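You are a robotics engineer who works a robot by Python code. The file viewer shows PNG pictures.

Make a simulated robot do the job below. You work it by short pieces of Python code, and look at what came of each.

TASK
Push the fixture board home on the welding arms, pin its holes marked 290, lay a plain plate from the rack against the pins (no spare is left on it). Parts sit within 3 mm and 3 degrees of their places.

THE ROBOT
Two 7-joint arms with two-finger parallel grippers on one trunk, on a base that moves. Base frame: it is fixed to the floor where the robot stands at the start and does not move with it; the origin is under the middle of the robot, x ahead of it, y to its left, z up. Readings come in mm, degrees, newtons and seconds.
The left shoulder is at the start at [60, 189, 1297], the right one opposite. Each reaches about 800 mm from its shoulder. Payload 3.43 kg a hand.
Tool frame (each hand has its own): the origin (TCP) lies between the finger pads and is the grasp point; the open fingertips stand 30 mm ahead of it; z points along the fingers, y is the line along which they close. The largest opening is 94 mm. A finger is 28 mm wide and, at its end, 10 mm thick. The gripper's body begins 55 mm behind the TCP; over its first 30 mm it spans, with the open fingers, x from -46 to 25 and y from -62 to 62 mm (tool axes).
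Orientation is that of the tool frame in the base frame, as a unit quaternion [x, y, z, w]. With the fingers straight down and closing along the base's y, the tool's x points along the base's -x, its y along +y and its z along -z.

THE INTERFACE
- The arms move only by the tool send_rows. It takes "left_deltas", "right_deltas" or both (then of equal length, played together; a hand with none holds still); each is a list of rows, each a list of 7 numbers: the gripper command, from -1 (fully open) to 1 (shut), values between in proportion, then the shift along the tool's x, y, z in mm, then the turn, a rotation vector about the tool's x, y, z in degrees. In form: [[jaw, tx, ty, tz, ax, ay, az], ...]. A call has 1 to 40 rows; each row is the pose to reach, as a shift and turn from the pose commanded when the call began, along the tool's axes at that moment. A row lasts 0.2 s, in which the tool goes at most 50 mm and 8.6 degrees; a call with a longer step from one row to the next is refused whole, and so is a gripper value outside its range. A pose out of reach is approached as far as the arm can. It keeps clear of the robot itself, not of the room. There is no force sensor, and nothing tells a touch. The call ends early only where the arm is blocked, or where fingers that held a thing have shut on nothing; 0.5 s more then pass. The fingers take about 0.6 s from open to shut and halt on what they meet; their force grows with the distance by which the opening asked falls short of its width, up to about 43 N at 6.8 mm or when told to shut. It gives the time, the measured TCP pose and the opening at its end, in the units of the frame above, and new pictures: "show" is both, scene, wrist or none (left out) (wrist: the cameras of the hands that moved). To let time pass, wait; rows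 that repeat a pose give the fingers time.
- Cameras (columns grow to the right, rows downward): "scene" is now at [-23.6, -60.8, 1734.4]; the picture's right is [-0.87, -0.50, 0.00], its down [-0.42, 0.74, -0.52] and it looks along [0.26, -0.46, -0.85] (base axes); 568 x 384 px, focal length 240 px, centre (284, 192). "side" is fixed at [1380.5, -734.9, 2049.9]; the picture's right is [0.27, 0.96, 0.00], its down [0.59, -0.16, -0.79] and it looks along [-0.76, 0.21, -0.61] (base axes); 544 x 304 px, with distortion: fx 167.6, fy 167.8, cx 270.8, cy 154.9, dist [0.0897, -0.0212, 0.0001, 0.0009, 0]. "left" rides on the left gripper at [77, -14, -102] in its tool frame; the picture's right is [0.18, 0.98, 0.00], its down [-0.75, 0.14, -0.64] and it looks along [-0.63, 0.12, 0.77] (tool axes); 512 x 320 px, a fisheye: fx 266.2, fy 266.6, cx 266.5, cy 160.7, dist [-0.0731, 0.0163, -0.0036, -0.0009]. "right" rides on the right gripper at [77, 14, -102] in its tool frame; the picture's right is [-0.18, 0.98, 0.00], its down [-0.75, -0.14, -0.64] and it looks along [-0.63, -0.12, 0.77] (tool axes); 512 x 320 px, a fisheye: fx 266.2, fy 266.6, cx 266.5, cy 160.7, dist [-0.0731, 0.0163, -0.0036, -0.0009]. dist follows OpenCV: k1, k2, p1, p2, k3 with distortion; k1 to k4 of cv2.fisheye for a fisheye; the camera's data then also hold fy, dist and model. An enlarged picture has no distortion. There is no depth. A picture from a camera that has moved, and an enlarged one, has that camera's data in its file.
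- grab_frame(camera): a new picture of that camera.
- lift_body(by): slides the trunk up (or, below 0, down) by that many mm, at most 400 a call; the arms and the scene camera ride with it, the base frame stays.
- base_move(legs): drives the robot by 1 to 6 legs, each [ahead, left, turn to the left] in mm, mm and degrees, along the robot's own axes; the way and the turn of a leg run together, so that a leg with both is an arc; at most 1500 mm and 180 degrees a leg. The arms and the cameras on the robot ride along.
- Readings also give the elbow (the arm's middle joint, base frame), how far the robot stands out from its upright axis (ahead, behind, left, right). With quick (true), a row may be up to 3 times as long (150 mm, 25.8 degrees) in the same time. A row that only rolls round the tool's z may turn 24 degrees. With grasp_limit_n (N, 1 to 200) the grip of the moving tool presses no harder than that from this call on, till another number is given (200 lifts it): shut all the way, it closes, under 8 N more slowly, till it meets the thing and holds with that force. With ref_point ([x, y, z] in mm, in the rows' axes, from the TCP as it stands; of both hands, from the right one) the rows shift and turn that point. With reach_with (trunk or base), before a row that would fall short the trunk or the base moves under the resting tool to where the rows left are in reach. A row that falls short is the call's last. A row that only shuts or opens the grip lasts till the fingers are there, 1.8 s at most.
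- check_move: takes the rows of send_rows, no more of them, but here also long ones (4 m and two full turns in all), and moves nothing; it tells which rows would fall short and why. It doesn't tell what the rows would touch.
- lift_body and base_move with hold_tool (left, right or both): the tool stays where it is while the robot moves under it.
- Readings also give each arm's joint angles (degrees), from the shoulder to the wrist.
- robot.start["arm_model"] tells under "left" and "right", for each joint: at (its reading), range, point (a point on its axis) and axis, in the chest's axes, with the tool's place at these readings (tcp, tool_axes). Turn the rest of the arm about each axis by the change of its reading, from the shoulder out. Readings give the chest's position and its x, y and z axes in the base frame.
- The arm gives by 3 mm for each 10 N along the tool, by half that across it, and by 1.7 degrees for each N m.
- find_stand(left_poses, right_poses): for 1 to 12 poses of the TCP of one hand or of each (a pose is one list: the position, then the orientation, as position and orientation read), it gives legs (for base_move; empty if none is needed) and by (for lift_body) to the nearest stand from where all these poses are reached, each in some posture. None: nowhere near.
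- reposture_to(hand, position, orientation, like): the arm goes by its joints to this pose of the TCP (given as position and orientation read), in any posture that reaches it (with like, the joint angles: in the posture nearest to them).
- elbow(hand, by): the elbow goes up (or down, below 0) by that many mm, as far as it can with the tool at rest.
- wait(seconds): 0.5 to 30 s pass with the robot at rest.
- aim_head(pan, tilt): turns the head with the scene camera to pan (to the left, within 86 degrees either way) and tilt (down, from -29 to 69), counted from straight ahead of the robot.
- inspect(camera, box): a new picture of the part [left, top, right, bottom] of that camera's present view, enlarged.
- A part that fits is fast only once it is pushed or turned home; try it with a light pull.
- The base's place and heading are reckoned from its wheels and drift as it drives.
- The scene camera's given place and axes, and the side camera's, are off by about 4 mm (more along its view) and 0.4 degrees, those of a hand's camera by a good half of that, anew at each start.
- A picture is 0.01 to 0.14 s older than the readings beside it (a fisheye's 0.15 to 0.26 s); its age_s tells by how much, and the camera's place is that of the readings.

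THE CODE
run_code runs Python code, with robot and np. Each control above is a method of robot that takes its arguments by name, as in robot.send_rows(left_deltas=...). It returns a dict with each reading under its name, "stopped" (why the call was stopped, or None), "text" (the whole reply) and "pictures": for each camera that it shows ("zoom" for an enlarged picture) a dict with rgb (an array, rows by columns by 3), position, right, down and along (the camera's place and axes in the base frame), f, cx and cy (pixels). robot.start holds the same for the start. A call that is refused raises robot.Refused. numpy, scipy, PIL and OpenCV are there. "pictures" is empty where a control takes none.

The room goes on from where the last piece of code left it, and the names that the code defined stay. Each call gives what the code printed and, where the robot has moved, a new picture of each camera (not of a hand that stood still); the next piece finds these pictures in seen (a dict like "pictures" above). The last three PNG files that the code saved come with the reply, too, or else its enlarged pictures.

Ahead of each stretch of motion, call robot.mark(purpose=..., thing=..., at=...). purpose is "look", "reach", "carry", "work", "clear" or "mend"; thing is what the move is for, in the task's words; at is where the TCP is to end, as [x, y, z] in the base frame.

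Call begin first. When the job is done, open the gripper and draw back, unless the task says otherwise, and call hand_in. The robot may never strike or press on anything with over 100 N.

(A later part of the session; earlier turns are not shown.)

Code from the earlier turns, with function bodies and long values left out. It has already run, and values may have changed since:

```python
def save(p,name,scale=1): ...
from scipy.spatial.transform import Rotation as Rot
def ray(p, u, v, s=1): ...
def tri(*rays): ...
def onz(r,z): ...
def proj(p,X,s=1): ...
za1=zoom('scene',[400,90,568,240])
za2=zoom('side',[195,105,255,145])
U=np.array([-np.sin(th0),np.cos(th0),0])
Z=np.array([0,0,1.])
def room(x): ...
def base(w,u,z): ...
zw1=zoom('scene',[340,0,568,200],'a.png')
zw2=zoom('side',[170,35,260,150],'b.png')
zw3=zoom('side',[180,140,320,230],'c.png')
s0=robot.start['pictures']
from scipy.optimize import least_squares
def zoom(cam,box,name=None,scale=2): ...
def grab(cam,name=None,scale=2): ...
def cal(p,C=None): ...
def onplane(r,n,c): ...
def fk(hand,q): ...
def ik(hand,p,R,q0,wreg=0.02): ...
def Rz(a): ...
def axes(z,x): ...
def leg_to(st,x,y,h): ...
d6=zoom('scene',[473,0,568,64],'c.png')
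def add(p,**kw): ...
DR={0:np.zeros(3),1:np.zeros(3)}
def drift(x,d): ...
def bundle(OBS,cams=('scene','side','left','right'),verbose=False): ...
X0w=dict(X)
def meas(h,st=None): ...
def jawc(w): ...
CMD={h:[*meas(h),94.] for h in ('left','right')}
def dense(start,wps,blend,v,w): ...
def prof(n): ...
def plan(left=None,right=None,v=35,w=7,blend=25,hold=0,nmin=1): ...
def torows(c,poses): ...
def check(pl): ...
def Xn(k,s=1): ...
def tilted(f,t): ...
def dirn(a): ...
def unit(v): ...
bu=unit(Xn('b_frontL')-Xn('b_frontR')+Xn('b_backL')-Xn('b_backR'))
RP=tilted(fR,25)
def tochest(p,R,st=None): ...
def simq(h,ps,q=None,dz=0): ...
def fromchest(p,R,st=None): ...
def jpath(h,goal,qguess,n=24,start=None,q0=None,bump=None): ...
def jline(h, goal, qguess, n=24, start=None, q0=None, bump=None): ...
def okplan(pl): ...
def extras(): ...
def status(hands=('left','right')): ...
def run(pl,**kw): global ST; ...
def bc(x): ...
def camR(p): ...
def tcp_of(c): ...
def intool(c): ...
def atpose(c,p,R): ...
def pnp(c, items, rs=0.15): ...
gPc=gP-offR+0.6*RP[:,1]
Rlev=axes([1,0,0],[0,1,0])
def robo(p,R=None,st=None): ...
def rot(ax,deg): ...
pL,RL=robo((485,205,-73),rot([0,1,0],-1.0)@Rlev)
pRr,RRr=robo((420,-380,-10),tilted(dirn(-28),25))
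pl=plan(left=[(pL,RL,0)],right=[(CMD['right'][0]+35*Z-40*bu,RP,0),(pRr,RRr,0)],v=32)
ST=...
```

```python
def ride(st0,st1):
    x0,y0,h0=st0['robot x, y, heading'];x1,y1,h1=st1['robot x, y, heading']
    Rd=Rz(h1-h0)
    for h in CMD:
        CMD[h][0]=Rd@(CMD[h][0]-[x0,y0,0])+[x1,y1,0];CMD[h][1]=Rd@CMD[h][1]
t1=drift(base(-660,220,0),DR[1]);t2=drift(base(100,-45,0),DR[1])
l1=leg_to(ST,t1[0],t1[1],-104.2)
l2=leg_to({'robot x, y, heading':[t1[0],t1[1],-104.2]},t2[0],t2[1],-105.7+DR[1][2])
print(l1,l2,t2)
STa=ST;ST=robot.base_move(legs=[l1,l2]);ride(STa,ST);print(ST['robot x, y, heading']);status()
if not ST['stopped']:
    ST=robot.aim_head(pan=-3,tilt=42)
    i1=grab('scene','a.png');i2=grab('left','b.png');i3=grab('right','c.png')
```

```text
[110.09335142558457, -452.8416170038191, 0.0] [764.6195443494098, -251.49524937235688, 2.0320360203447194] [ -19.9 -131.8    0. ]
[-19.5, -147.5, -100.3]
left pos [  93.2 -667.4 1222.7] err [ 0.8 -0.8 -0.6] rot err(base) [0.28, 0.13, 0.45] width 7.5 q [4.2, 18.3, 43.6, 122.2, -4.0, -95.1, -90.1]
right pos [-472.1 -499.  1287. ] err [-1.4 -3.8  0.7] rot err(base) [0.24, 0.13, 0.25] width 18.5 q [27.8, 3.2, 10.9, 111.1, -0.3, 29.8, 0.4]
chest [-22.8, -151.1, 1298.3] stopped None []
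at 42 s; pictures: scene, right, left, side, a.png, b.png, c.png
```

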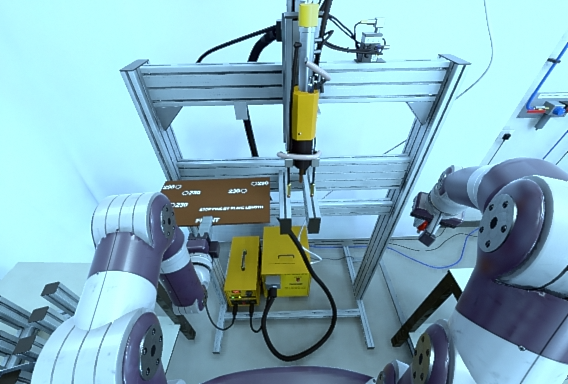

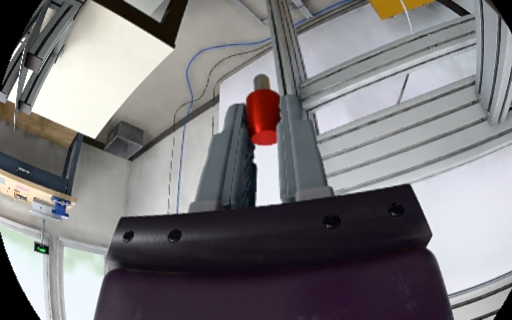

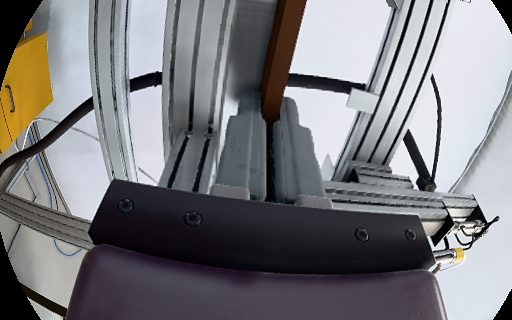

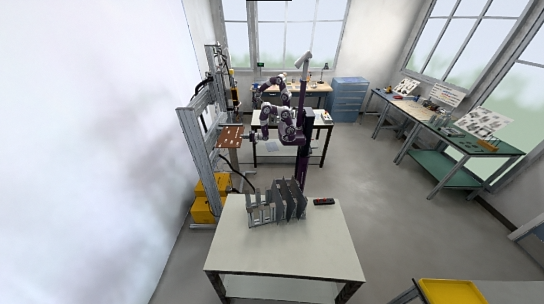

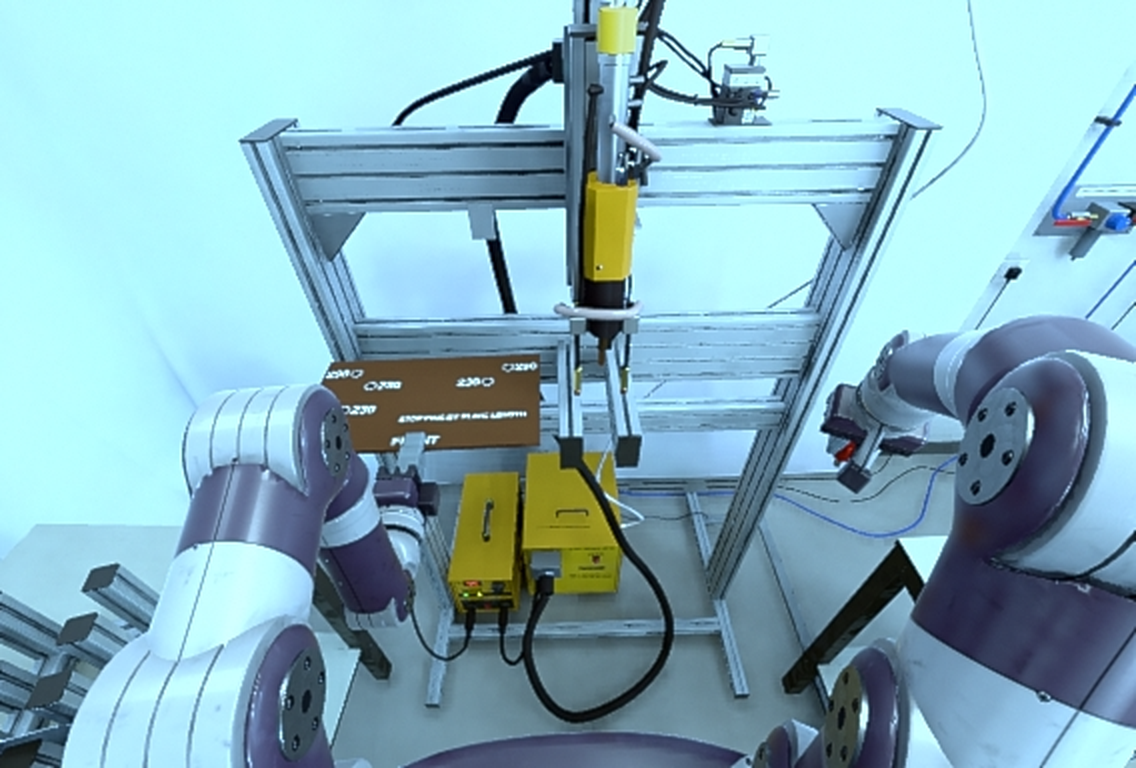

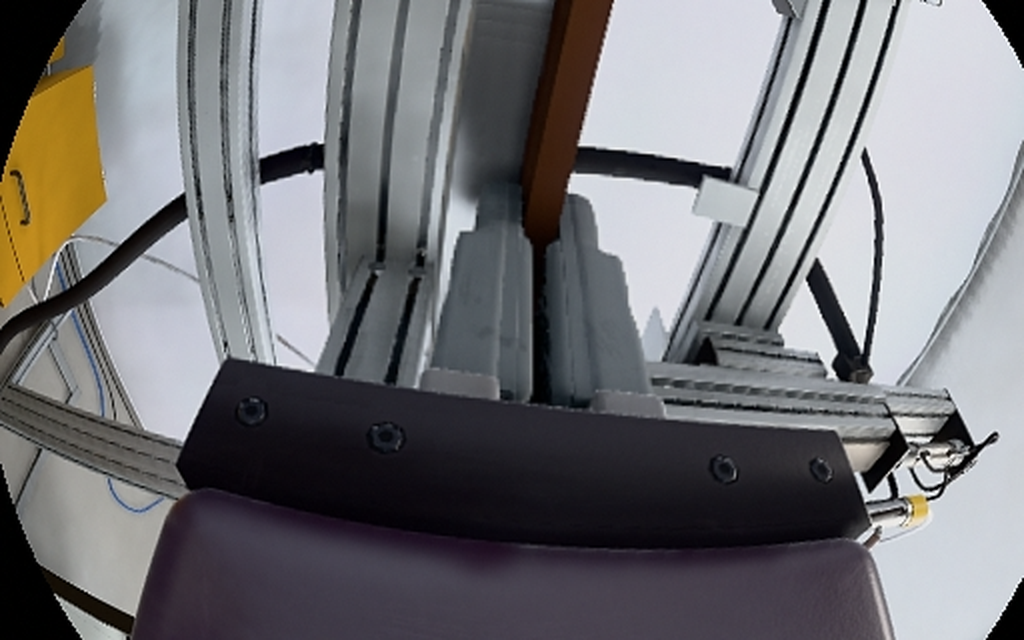

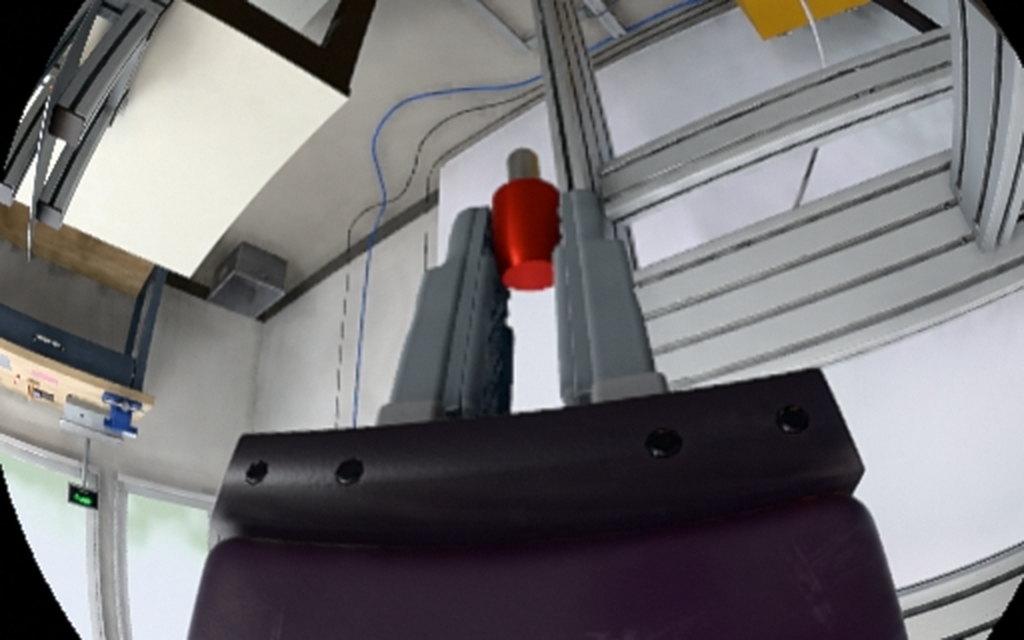

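```python
j1=zoom('scene',[240,160,360,240],'a.png');j2=zoom('side',[205,112,260,156],'b.png');j3=zoom('scene',[155,160,275,240],'c.png')
```

```text
at 42 s; pictures: a.png, b.png, c.png
```

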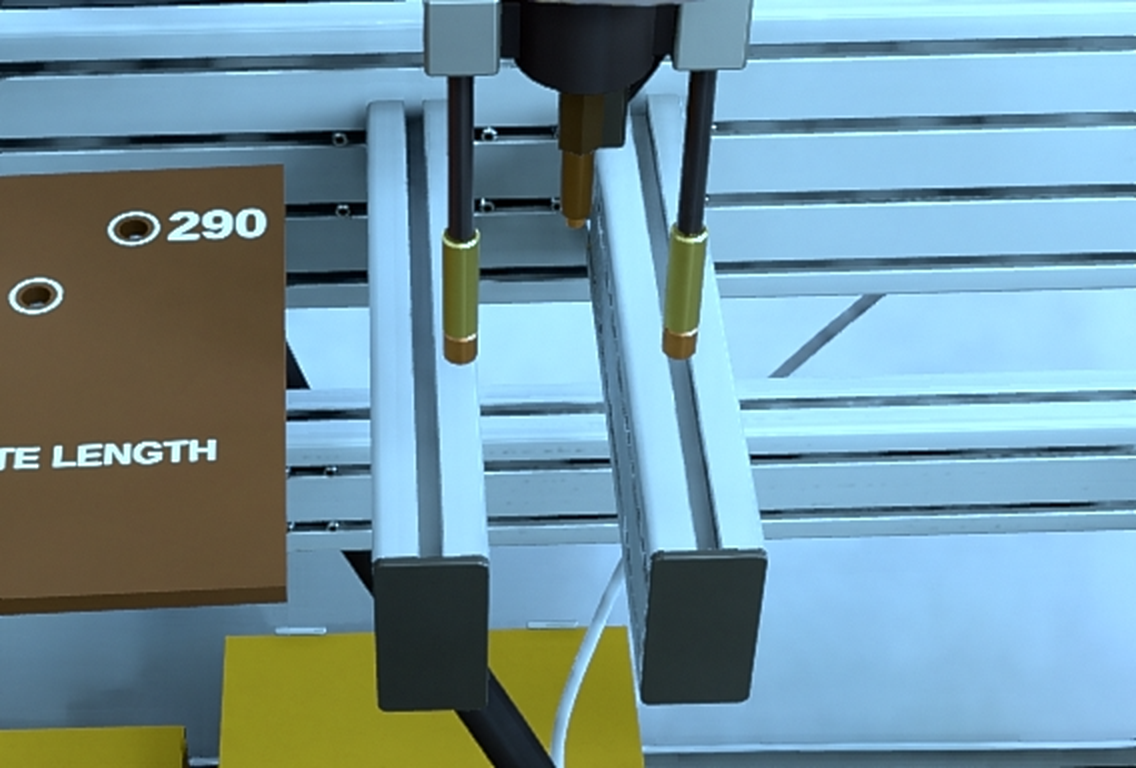

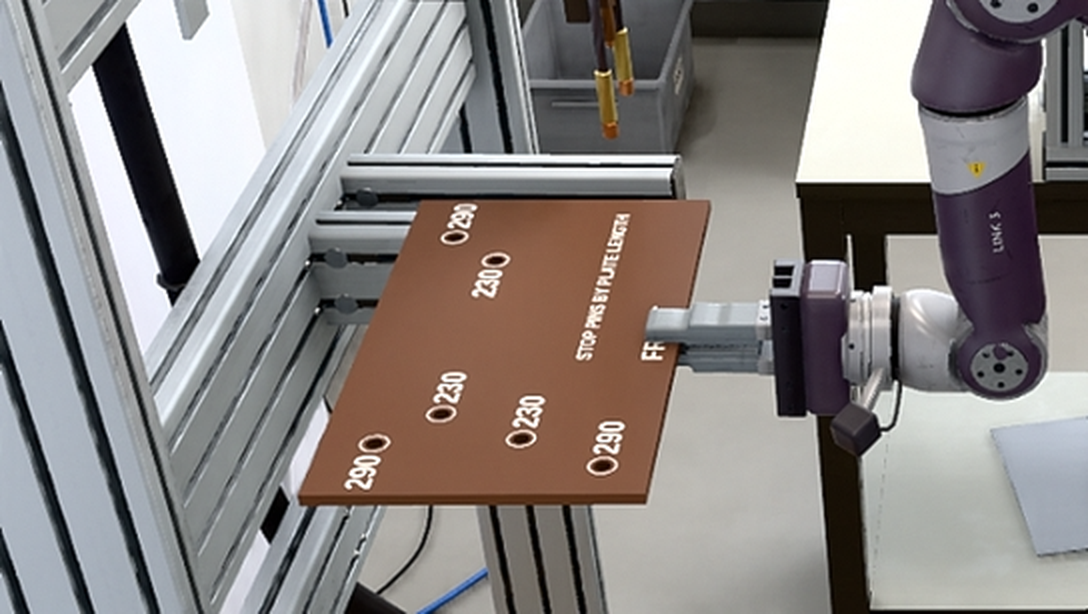

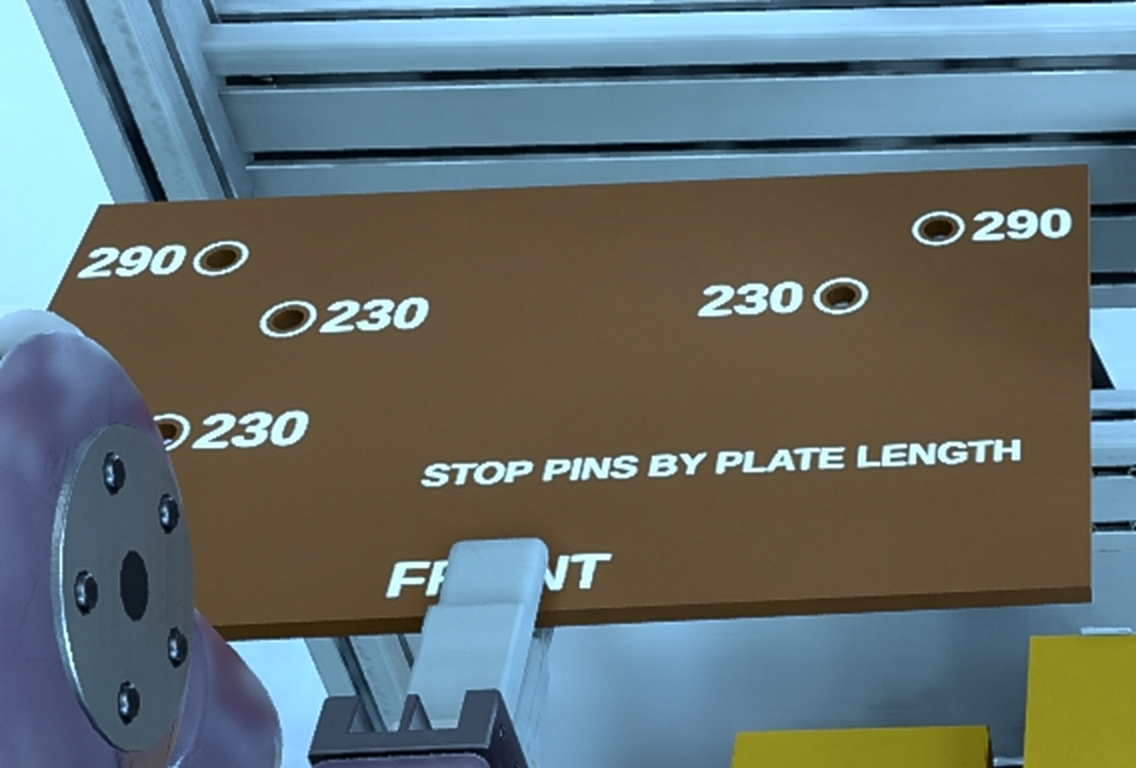

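```python
BM={'backR':(209.2,-185),'backL':(209.2,185),'frontL':(0,185),'frontR':(0,-185),'hR':(174.8,-130),'hL':(174.8,130),'hS':(29.3,155.1),'2R':(139.9,-97),'2L':(139.9,97),'2S':(84.3,125.4)}
BM={k:np.r_[v,0.] for k,v in BM.items()}
bo=[(j3,dict(backL=(100,206),backR=(1087,164),frontR=(1091,587),hL=(220.5,258),hR=(938,228.5)) | {'2L':(288,319),'2R':(841,296)}),
    (j2,dict(backR=(420,200),frontR=(710,201),backL=(298,495),frontL=(646,494),hR=(454.5,237),hL=(374,443.5),hS=(602,465.5))|{'2R':(495.5,260.5),'2L':(440.5,413.5),'2S':(521,438.5)})]
# arm model points: (along: 0 front/1 back, side: +1 left outer.., dz)
ao=[(j1,[((0,1,0,0),(375,559)),((0,1,1,0),(490,556)),((0,-1,1,0),(650,552.5)),((0,-1,0,0),(768,550)),((0,1,0,-80),(378,712)),((0,1,1,-80),(486,709)),((0,-1,1,-80),(640,704)),((0,-1,0,-80),(751,701)),((1,1,0,0),(367,101))]),
    (d6,[((0,1,0,0),(598,352)),((0,1,1,0),(722,358)),((0,-1,1,0),(896,371)),((0,-1,0,0),(1025,378)),((0,1,0,-80),(438,594)),((0,1,1,-80),(553,602)),((0,-1,1,-80),(720,613)),((0,-1,0,-80),(841,622))]),
    (za1,[((0,1,0,0),(497,451)),((0,1,1,0),(568,494)),((0,-1,1,0),(676,559)),((0,-1,0,0),(751,606)),((0,1,0,-80),(427,528)),((0,1,1,-80),(486,569)),((0,-1,1,-80),(581,631)),((0,-1,0,-80),(648,676))])]
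def armpt(a,m):
    f=dirn(a[3]);l=np.cross(Z,f)
    return a[:3]+f*m[0]*a[5]+l*m[1]*(a[4]/2-40*m[2])+m[3]*Z
cc={id(p):cal(p) for p in (j1,j2,j3,d6,za1,za2)}
def fitB(x):
    d2=x[:3];pb=x[3:6];Rb=Rot.from_euler('ZYX',x[6:9],degrees=True).as_matrix();a=x[9:15];res=[]
    def pj(p,X):
        if p is j1 or p is j3: X=drift(X,d2)
        elif p is d6: X=drift(X,DR[1])
        return proj(cc[id(p)],X,2)
    for p,o in bo:
        for k,uv in o.items(): res+=list(pj(p,pb+Rb@BM[k])-uv)
    for p,o in ao:
        for m,uv in o: res+=list((pj(p,armpt(a,m))-uv)*(1 if p is j1 else .25))
    for i,o in enumerate([[(j1,(460,356)),(j2,(611,136)),(za1,(661,375))],[(j1,(679,351)),(j2,(627,93)),(za1,(814,461))]]):
        for p,uv in o: res+=list((pj(p,x[15+3*i:18+3*i])-uv)*(.25 if p is za1 else 1))
    res+=list((pj(za2,armpt(a,(0,1,0,-80)))-(794,465))*.7)+list((pj(za2,armpt(a,(0,-1,0,0)))-(809,276))*.7)
    return np.array(res)
x0=np.r_[DR[1],base(600,160,1227),-105.7,0,0,base(645,-100,1182),-105.7,134,262,X0w['l_1'],X0w['l_2']]
s=least_squares(fitB,x0);x=s.x
np.set_printoptions(precision=2)
print(np.round(s.fun,1));print('drift',x[:3]);print('board',room(x[3:6]),x[6:9]);print('arms',room(x[9:12]),x[12:15]);print('legs',room(x[15:18]),room(x[18:21]))
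DR[2]=x[:3].copy();xB=x.copy()
pb=drift(x[3:6],DR[2]);Rb=Rz(DR[2][2])@Rot.from_euler('ZYX',x[6:9],degrees=True).as_matrix()
print('board origin in cmd tool frame',CMD['left'][1].T@(pb-CMD['left'][0]),'in measured',meas('left')[1].T@(pb-meas('left')[0]))
print(np.degrees(np.arctan2(Rb[1,0],Rb[0,0])),np.degrees(np.arctan2(*meas('left')[1][[1,0],2])))
```

```text
[-2.4 -1.8  1.4 -0.   0.7 -1.5  0.4  0.4  0.6  0.3  0.1  0.4 -0.1  0.2  1.9  0.2 -0.2 -0.6 -0.7 -0.  -1.7  0.5  0.3  0.5  0.4  0.2  0.9  0.9  0.3  0.4  0.6
  0.8  0.4  0.9 -2.6  2.8  0.3  2.8  1.4  2.1  1.   1.6 -0.  -2.5  2.2 -2.4 -1.1 -1.3 -2.1 -1.3 -0.1  0.   0.2 -0.6  0.7 -0.2  0.9 -0.8  1.1 -0.5 -0.1 -0.8
  0.6 -0.6 -0.3 -0.4 -0.2 -0.4  0.6  0.3  0.6  0.5 -0.6  0.2  0.6  0.8 -0.2  0.2  0.8  0.3 -0.3 -0.2  0.4  0.   0.  -0.4  0.5  0.5 -0.1  0.5  0.1 -0.3  0.3
  0.3 -0.4  0.4 -2.4  1.4 -1.8 -1.4]
drift [ 34.16 -52.28   4.67]
board [ 598.1   177.12 1222.54] [-104.7    -0.36   -0.1 ]
arms [ 649.53 -101.34 1178.05] [-106.11  134.75  260.57]
legs [ 679.49  -64.98 1244.99] [ 678.73 -137.2  1244.99]
board origin in cmd tool frame [ 2.38 -0.87  6.32] in measured [1.68 0.93 7.36]
-100.03393799850356 -100.05683643052492
at 42 s; pictures: none, as the robot has not moved
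```

```python
np.set_printoptions(precision=1)
A0=drift(xB[9:12],DR[2]);ayaw=xB[12]+DR[2][2];aw=dirn(ayaw);au=np.cross(Z,aw)
def ac(x): return np.array([(x-A0)@aw,(x-A0)@au,x[2]-A0[2]])
def hand_for(pb_now,Rb_now,pb_goal,Rb_goal,h='left'):
    Rd=Rb_goal@Rb_now.T
    return pb_goal+Rd@(CMD[h][0]-pb_now),Rd@CMD[h][1]
print(ac(pb))
p1,R1=hand_for(pb,Rb,A0-60*aw+40*Z,Rz(ayaw))
pm=p1+60*au+5*Z
robot.mark(purpose='carry',thing='fixture board',at=list(p1-32*Z))
pl=plan(left=[(pm,R1,0),(p1,R1,0)],v=24,blend=10)
if okplan(pl):
    run(pl)
    k1=zoom('scene',[230,160,370,245],'a.png');k2=zoom('side',[205,105,260,149],'b.png');k3=zoom('left',[150,0,330,100],'c.png')
```

```text
[-53.4 278.1  44.5]
15 rows; every row is in reach
left pos [-178.  -605.  1218.3] err [ 0.7 -0.1 -0.6] rot err(base) [0.19, 0.25, 0.22] width 7.5 q [-50.4, 29.5, 35.1, 102.5, 49.6, -82.2, -99.7]
chest [-23.2, -150.8, 1296.5] stopped None []
at 46 s; pictures: scene, left, side, a.png, b.png, c.png
```

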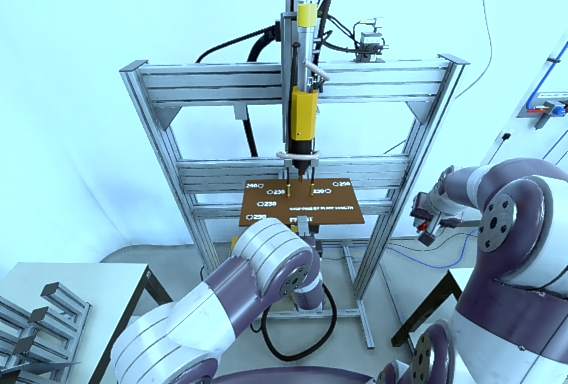

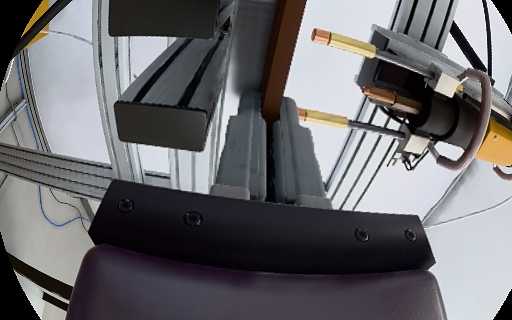

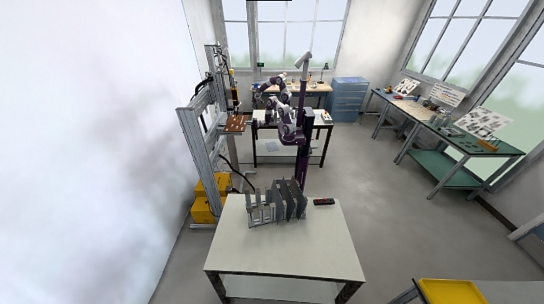

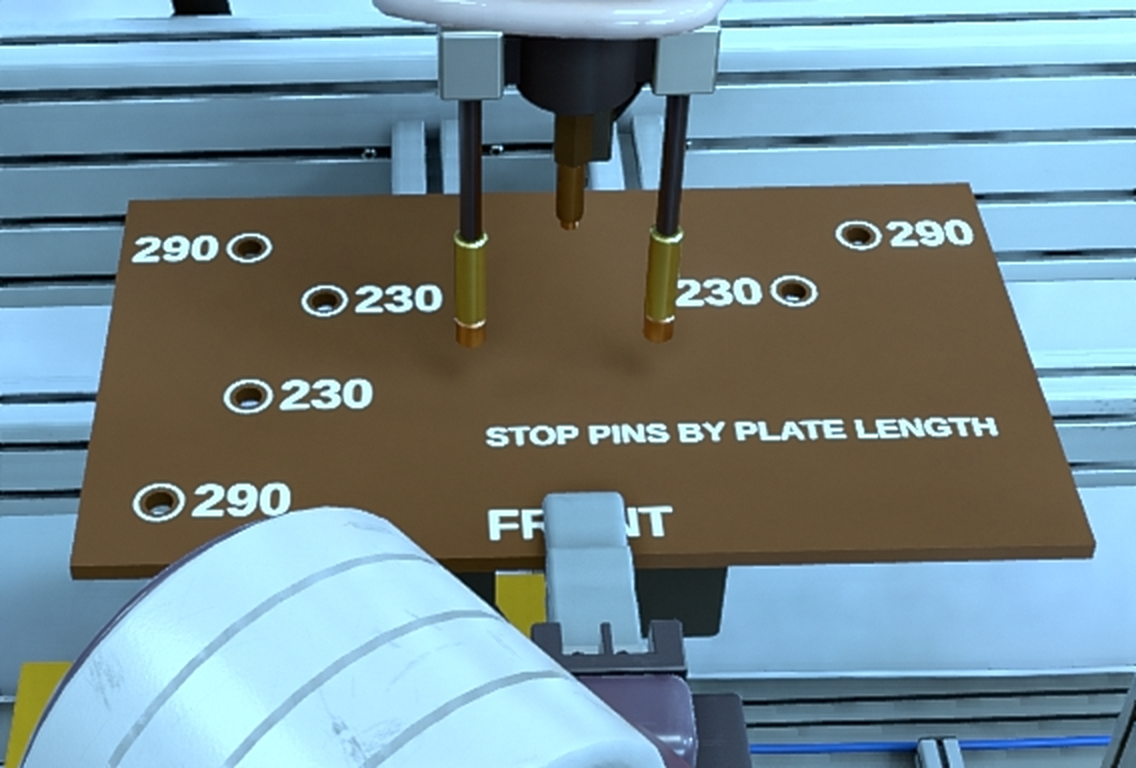

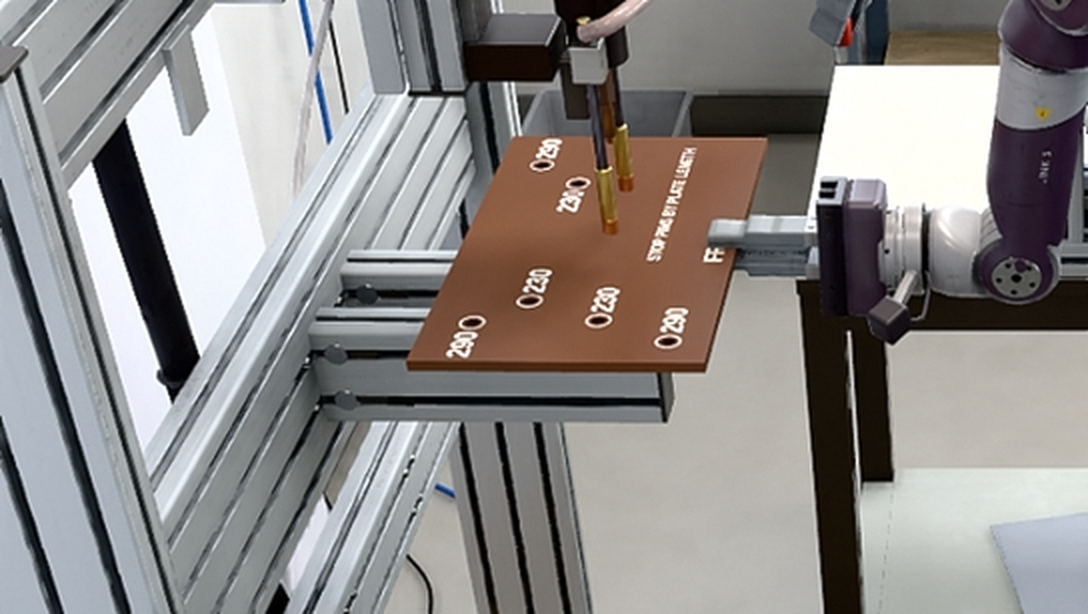

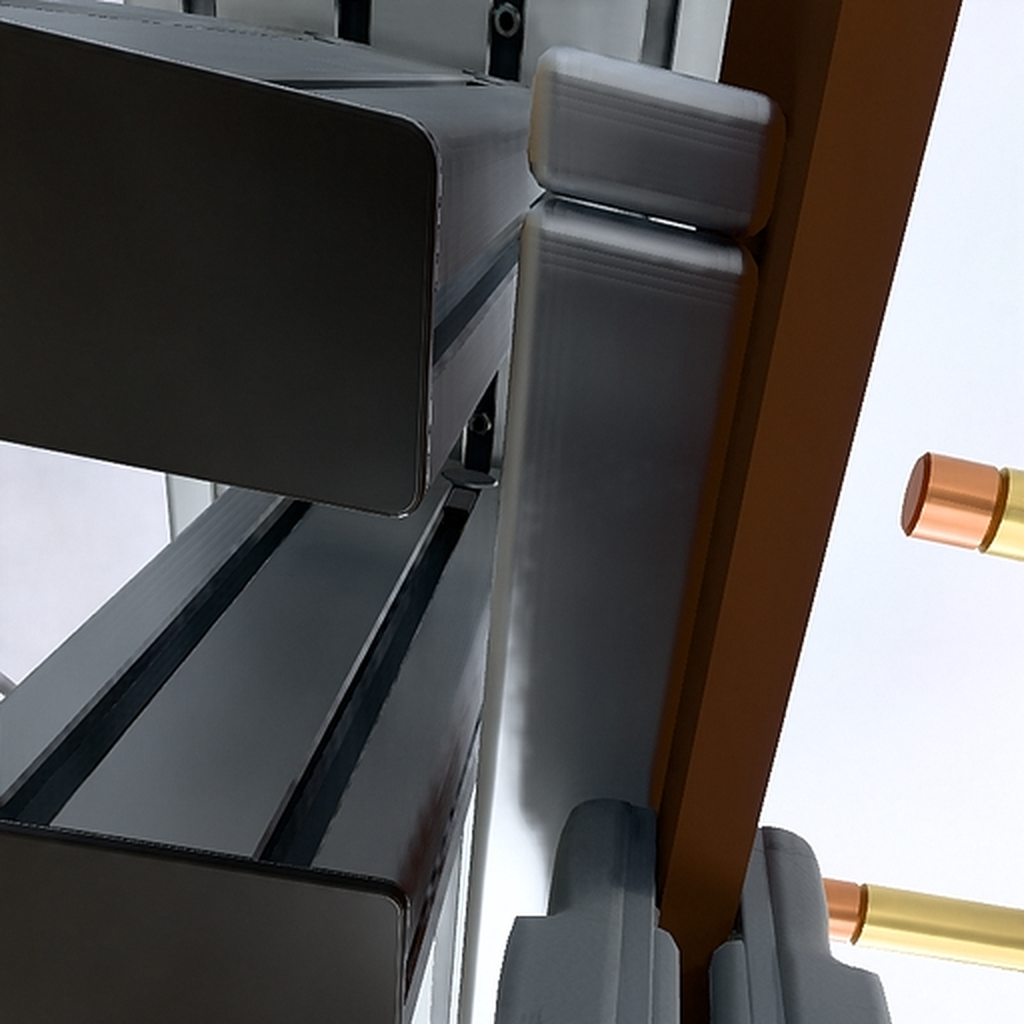

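```python
t3=intool(k3)
print('cam',t3['position'])
for n,uv in {'rail inner':(620,209),'rail outer':(660,67),'bar end':(620,214),'rail bottom':(530,120),'rail top':(782,170),'bar bottom':(503,500)}.items(): print(n,onz(ray(t3,*uv,2),31.5))
# arm end faces: edges outer L, inner L, inner R
for zz in (64,66,68,70,72):
    print(zz,[onz(ray(t3,*uv,2),zz)[:2] for uv in [(0,20),(400,116),(0,440),(385,515),(0,829),(380,893),(437,170),(422,480),(402,930)]])
k4=zoom('left',[100,20,240,160],'a.png')
def fit_board(obs,x0=None,prior=None):
    def f(x):
        pb_=A0+x[0]*aw+x[1]*au+x[2]*Z;Rb_=Rz(ayaw)@Rot.from_euler('ZYX',x[3:],degrees=True).as_matrix();res=[]
        for p,o in obs:
            c=cal(p)
            for k,uv in o.items():
                X=pb_+Rb_@BM[k]
                if p['cam']=='side': X=Rz(-DR[2][2])@(X-np.r_[DR[2][:2],0])
                res+=list(proj(c,X,2)-uv)
        return np.array(res)
    s=least_squares(f,[-60,0,40,0,0,0]);print('board w,u,z,yaw,pitch,roll',np.round(s.x,2).tolist(),'rms',np.sqrt(np.mean(s.fun**2)));return s.x
xb=fit_board([(k1,dict(backL=(129,200),backR=(970,183),frontR=(1096,544),frontL=(71,565),hL=(249,247.5),hR=(858,235),hS=(159,501.5))|{'2L':(324.5,300.5),'2R':(793.5,290.5),'2S':(248,396.5)}),
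 (k2,dict(backR=(513,136),frontR=(767,139),backL=(407,361),frontL=(707,362),hR=(541.5,164.5),hL=(473,323),hS=(666.5,342))|{'2R':(577.5,184),'2L':(529.5,301),'2S':(598,320.5)})])
ck=cal(k1)
for m in [(1,1,0,0),(0,-1,0,-80)]: print(proj(ck,drift(armpt(xB[9:15],m),DR[2]),2))
print([proj(ck,drift(xB[15+3*i:18+3*i],DR[2]),2) for i in (0,1)])
print('arm back outer edge in tool',[onz(ray(t3,*uv,2),68+260) for uv in [(525,85),(320,36)]])
```

```text
cam [  74.9  -14.8 -102. ]
rail inner [ 68.6 -18.5  31.5]
rail outer [ 78.6 -16.6  31.5]
bar end [ 68.2 -18.4  31.5]
rail bottom [ 73.2 -27.   31.5]
rail top [73.9 -4.9 31.5]
bar bottom [ 43.  -26.6  31.5]
64 [array([ 70.4, -84.3]), array([ 70.4, -43.7]), array([ 30.4, -91. ]), array([ 30.7, -44.1]), array([ -24.2, -100.1]), array([-24.6, -43.3]), array([ 66.6, -39.6]), array([ 35.6, -39.7]), array([-30.7, -39.6])]
66 [array([ 70.3, -85.2]), array([ 70.4, -44. ]), array([ 29.9, -91.9]), array([ 30.1, -44.5]), array([ -25.4, -101.1]), array([-25.8, -43.6]), array([ 66.5, -39.9]), array([ 35.1, -40. ]), array([-32. , -39.9])]
68 [array([ 70.3, -86. ]), array([ 70.3, -44.4]), array([ 29.3, -92.8]), array([ 29.6, -44.8]), array([ -26.5, -102.1]), array([-27., -44.]), array([ 66.4, -40.2]), array([ 34.7, -40.3]), array([-33.3, -40.2])]
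70 [array([ 70.2, -86.8]), array([ 70.3, -44.7]), array([ 28.8, -93.7]), array([ 29.1, -45.2]), array([ -27.7, -103.2]), array([-28.2, -44.3]), array([ 66.3, -40.4]), array([ 34.2, -40.6]), array([-34.5, -40.5])]
72 [array([ 70.1, -87.7]), array([ 70.2, -45.1]), array([ 28.3, -94.7]), array([ 28.5, -45.5]), array([ -28.9, -104.2]), array([-29.4, -44.7]), array([ 66.2, -40.7]), array([ 33.7, -40.9]), array([-35.8, -40.8])]
board w,u,z,yaw,pitch,roll [-57.58, -0.99, 41.42, -0.33, 0.1, 0.12] rms 0.8594909402133714
[392.2 121.5]
[719.3 634.2]
[array([470.9, 339.5]), array([658.6, 335. ])]
arm back outer edge in tool [array([ 76.3, -56.4, 328. ]), array([  75.9, -111.4,  328. ])]
at 46 s; pictures: a.png
```

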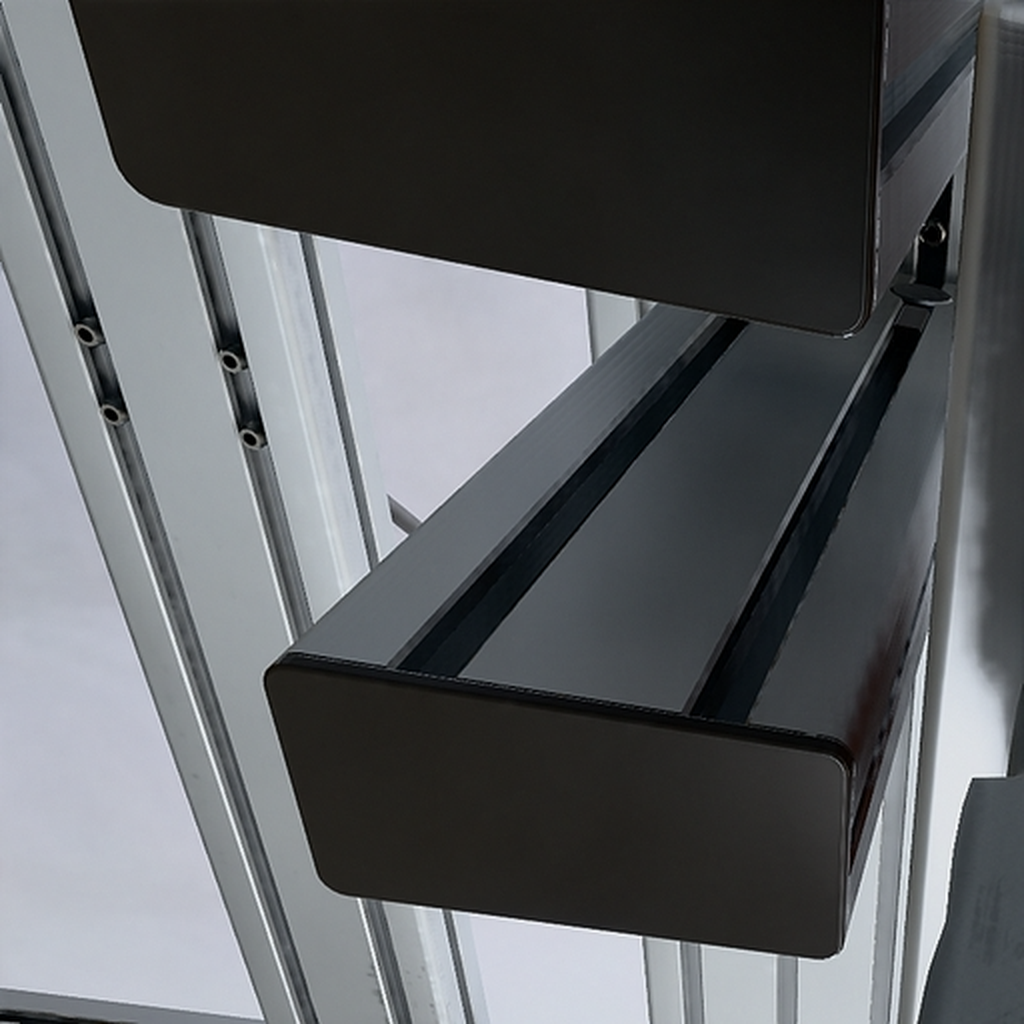

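```python
from scipy.ndimage import map_coordinates,gaussian_filter
def edge(p,a,b,hw=5,n=60,ch=None,sign=0):
    # refine a straight edge given in 2x coords
    im=p['rgb'].astype(float);g=im.mean(2) if ch is None else im@np.array(ch,float)
    g=gaussian_filter(g,0.7)
    a=(np.array(a,float)+.5)/2-.5;b=(np.array(b,float)+.5)/2-.5
    d=unit(b-a);nn=np.array([-d[1],d[0]]);ts=np.linspace(0,1,n);ss=np.arange(-hw/2-1,hw/2+1.01,.1);pts=[]
    for t in ts:
        c=a+t*(b-a);v=map_coordinates(g,[(c[1]+ss*nn[1]),(c[0]+ss*nn[0])],order=3,mode='nearest');gr=np.gradient(v)
        i=np.argmax(np.abs(gr) if sign==0 else sign*gr);pts.append(ss[i])
    pts=np.array(pts);m=np.ones(n,bool)
    for _ in range(4):
        co=np.polyfit(ts[m],pts[m],1);r=pts-np.polyval(co,ts);m=np.abs(r)<max(2*np.std(r[m]),.1)
    return [( (a+t*(b-a)+np.polyval(co,t)*nn)+.5)*2-.5 for t in (0,1)]
def lnormal(c,e): return unit(np.cross(ray(c,*e[0],2)[1],ray(c,*e[1],2)[1]))
t4=intool(k4)
Ns=np.array([lnormal(t4,edge(k4,a,b)) for a,b in [((300,640),(580,399)),((402,660),(712,326)),((466,670),(738,330)),((696,700),(890,335)),((753,712),(918,342))]])
v=np.linalg.svd(Ns)[2][-1];v*=np.sign(v[2]);print('arms dir in tool',np.degrees(v[:2]/v[2]).tolist(),Ns@v)
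for n,a,b in [('board back L',(135,200),(450,193.5)),('board back',(135,200),(965,183)),('board front',(650,553),(1090,544)),('board left',(128,205),(72,560)),('board right',(972,188),(1094,540)),('beam slot',(5,158),(1130,134)),('beam slot hi',(5,96),(1130,75))]:
    e=edge(k1,a,b);d=unit(np.cross(lnormal(ck,e),Z));print(n,np.round(e,1).tolist(),round((np.degrees(np.arctan2(d[1],d[0]))-ayaw+45)%90-45,2))
cj=cal(j1)
for n,a,b in [('L arm outer',(367,130),(373,550)),('L arm slot l',(407,170),(419,550)),('L arm slot r',(426,130),(443,550)),('R arm slot l',(673,370),(696,545)),('R arm slot r',(693,370),(719,545)),('R arm outer',(716,280),(763,545))]:
    e=edge(j1,a,b);d=unit(np.cross(lnormal(cj,e),Z));print(n,np.round(e,1).tolist(),round((np.degrees(np.arctan2(d[1],d[0]))-ayaw+45)%90-45,2),[ac(onz(ray(cj,*q,2),A0[2])) for q in e])
```

```text
arms dir in tool [-0.17762881417773102, -1.286259002990449] [-0.  0.  0. -0. -0.]
board back L [[135.0, 199.4], [450.0, 192.8]] -0.39
board back [[135.0, 199.5], [965.0, 182.4]] -0.43
board front [[650.0, 553.7], [1090.0, 544.7]] -0.49
board left [[127.8, 205.0], [69.8, 559.7]] -0.48
board right [[970.7, 188.5], [1094.7, 539.8]] -0.35
beam slot [[5.0, 156.7], [1130.0, 132.4]] -0.34
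beam slot hi [[5.0, 95.5], [1130.0, 77.6]] -0.87
L arm outer [[366.9, 130.0], [371.3, 550.0]] -0.05 [array([240.4,  67.5,   0. ]), array([ 5.4, 67.7,  0. ])]
L arm slot l [[406.2, 170.0], [418.4, 550.0]] -0.01 [array([212.9,  51.6,   0. ]), array([ 4.8, 51.6,  0. ])]
L arm slot r [[424.9, 130.0], [443.6, 550.0]] 0.06 [array([239.4,  43.3,   0. ]), array([ 4.5, 43.1,  0. ])]
R arm slot l [[669.4, 370.5], [695.7, 545.0]] -0.13 [array([ 90.3, -43.1,   0. ]), array([  3.8, -42.9,   0. ])]
R arm slot r [[691.0, 370.3], [719.9, 544.9]] 0.03 [array([ 90.1, -51. ,   0. ]), array([  3.6, -51.1,   0. ])]
R arm outer [[714.6, 280.3], [765.0, 544.6]] 0.27 [array([140.1, -65.8,   0. ]), array([  3.2, -66.5,   0. ])]
at 46 s; pictures: none, as the robot has not moved
```

```python
piv=CMD['left'][0]+64*aw
Rd=Rz(0.42);p2=piv+Rd@(CMD['left'][0]-piv)+2.3*au;R2=Rd@CMD['left'][1]
pl=plan(left=[(p2-7*Z,R2,0),(p2-19*Z,R2,0)],v=5,blend=2)
run(pl)
k5=zoom('left',[150,0,330,100],'a.png');k6=zoom('scene',[230,160,370,245],'b.png')
```

```text
left pos [-176.1 -605.1 1199. ] err [ 0.8  0.2 -0.9] rot err(base) [0.27, 0.25, 0.45] width 7.5 q [-50.6, 32.7, 36.0, 100.4, 50.3, -83.6, -98.1]
chest [-23.6, -150.7, 1296.5] stopped None []
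at 48 s; pictures: scene, left, side, a.png, b.png
```

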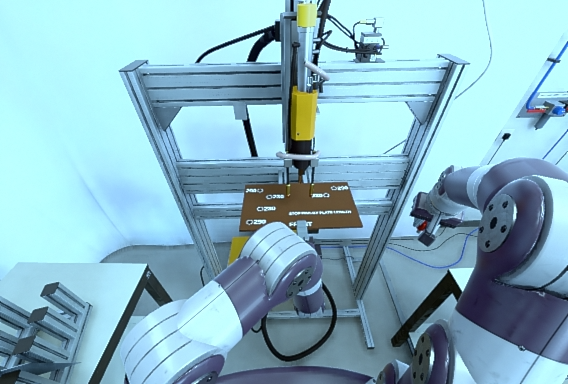

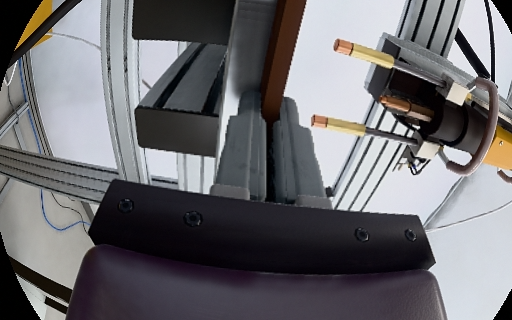

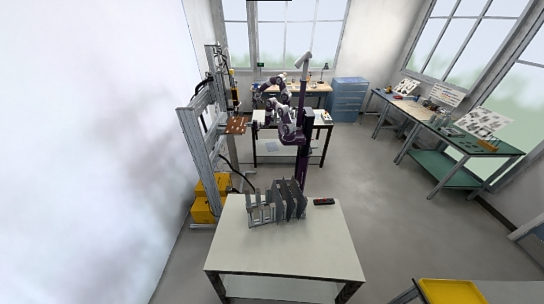

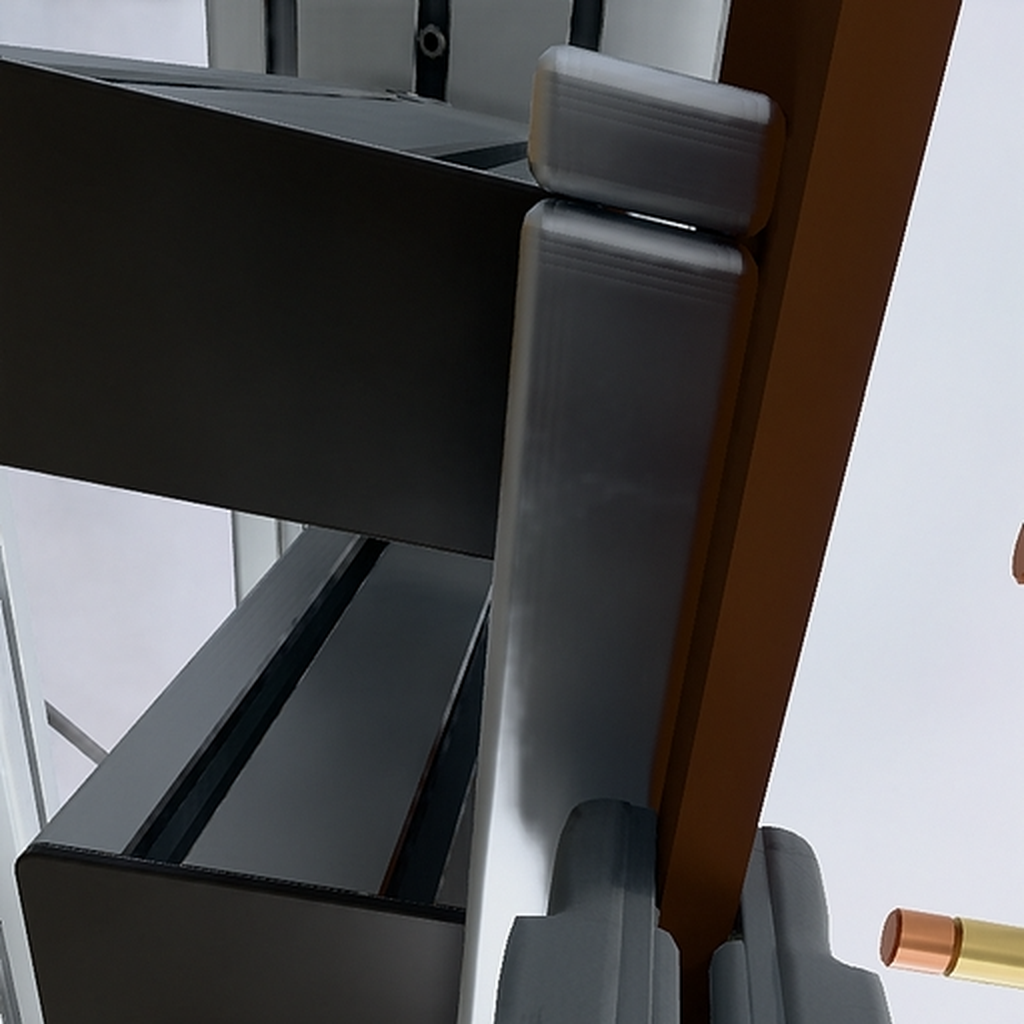

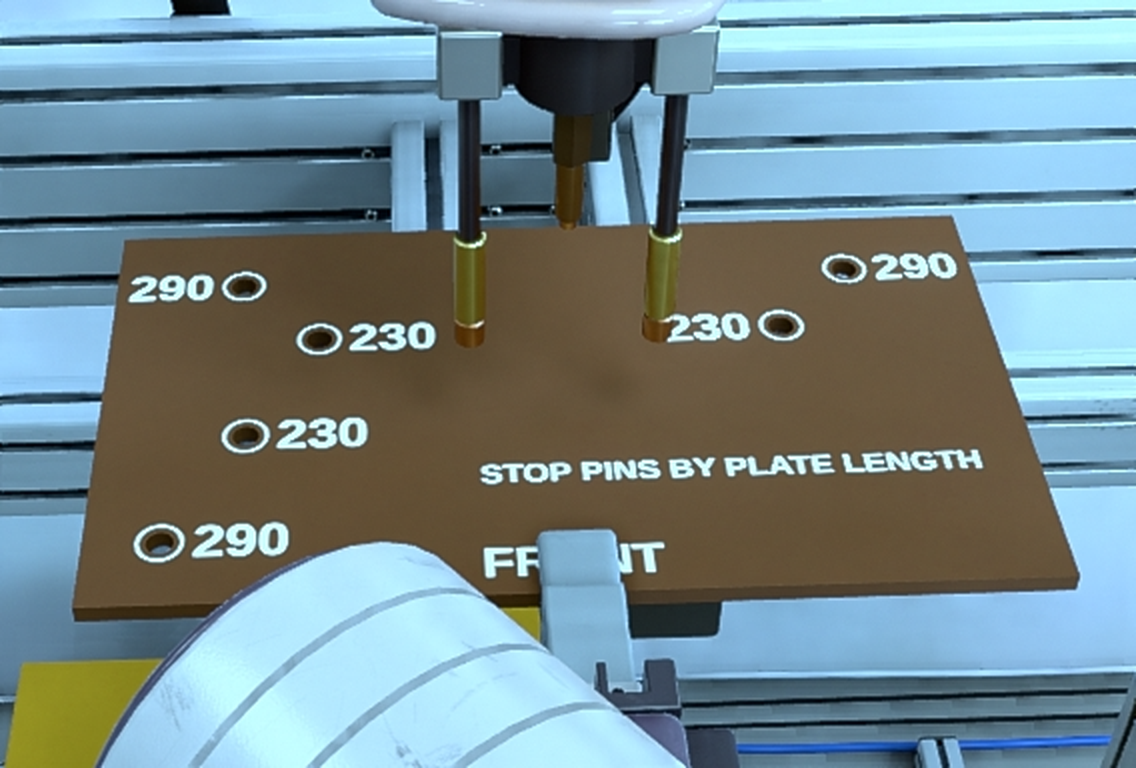

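```python
xb=fit_board([(k6,dict(backL=(125,240),backR=(952,215),frontR=(1080,576),frontL=(74,608),hL=(244,287),hR=(843.5,268.5),hS=(159,543))|{'2L':(319,339),'2R':(781,325.5),'2S':(245,436.5)})])
p3=p2-34*Z
robot.mark(purpose='work',thing='push the fixture board home on the welding arms',at=list(p3+27*aw))
pl=plan(left=[(p3,R2,0),(p3+27*aw,R2,0)],v=5,blend=3,hold=1)
run(pl)
k7=zoom('left',[150,0,330,100],'a.png');k8=zoom('scene',[230,160,370,245],'b.png');k9=zoom('side',[205,105,260,149],'c.png')
print(ac(meas('left')[0]),ac(CMD['left'][0]))
```

```text
board w,u,z,yaw,pitch,roll [-58.08, 0.26, 21.21, 0.28, 0.1, -0.05] rms 0.6612108752307259
left pos [-180.6 -629.4 1184. ] err [ 1.7  2.4 -0.9] rot err(base) [0.18, 0.17, 0.38] width 7.5 q [-47.2, 37.1, 35.2, 95.8, 46.8, -82.3, -98.6]
chest [-23.1, -148.4, 1298.6] stopped None []
[-42.    0.7   5.9] [-39.4  -0.5   6.8]
at 50 s; pictures: scene, left, side, a.png, b.png, c.png
```

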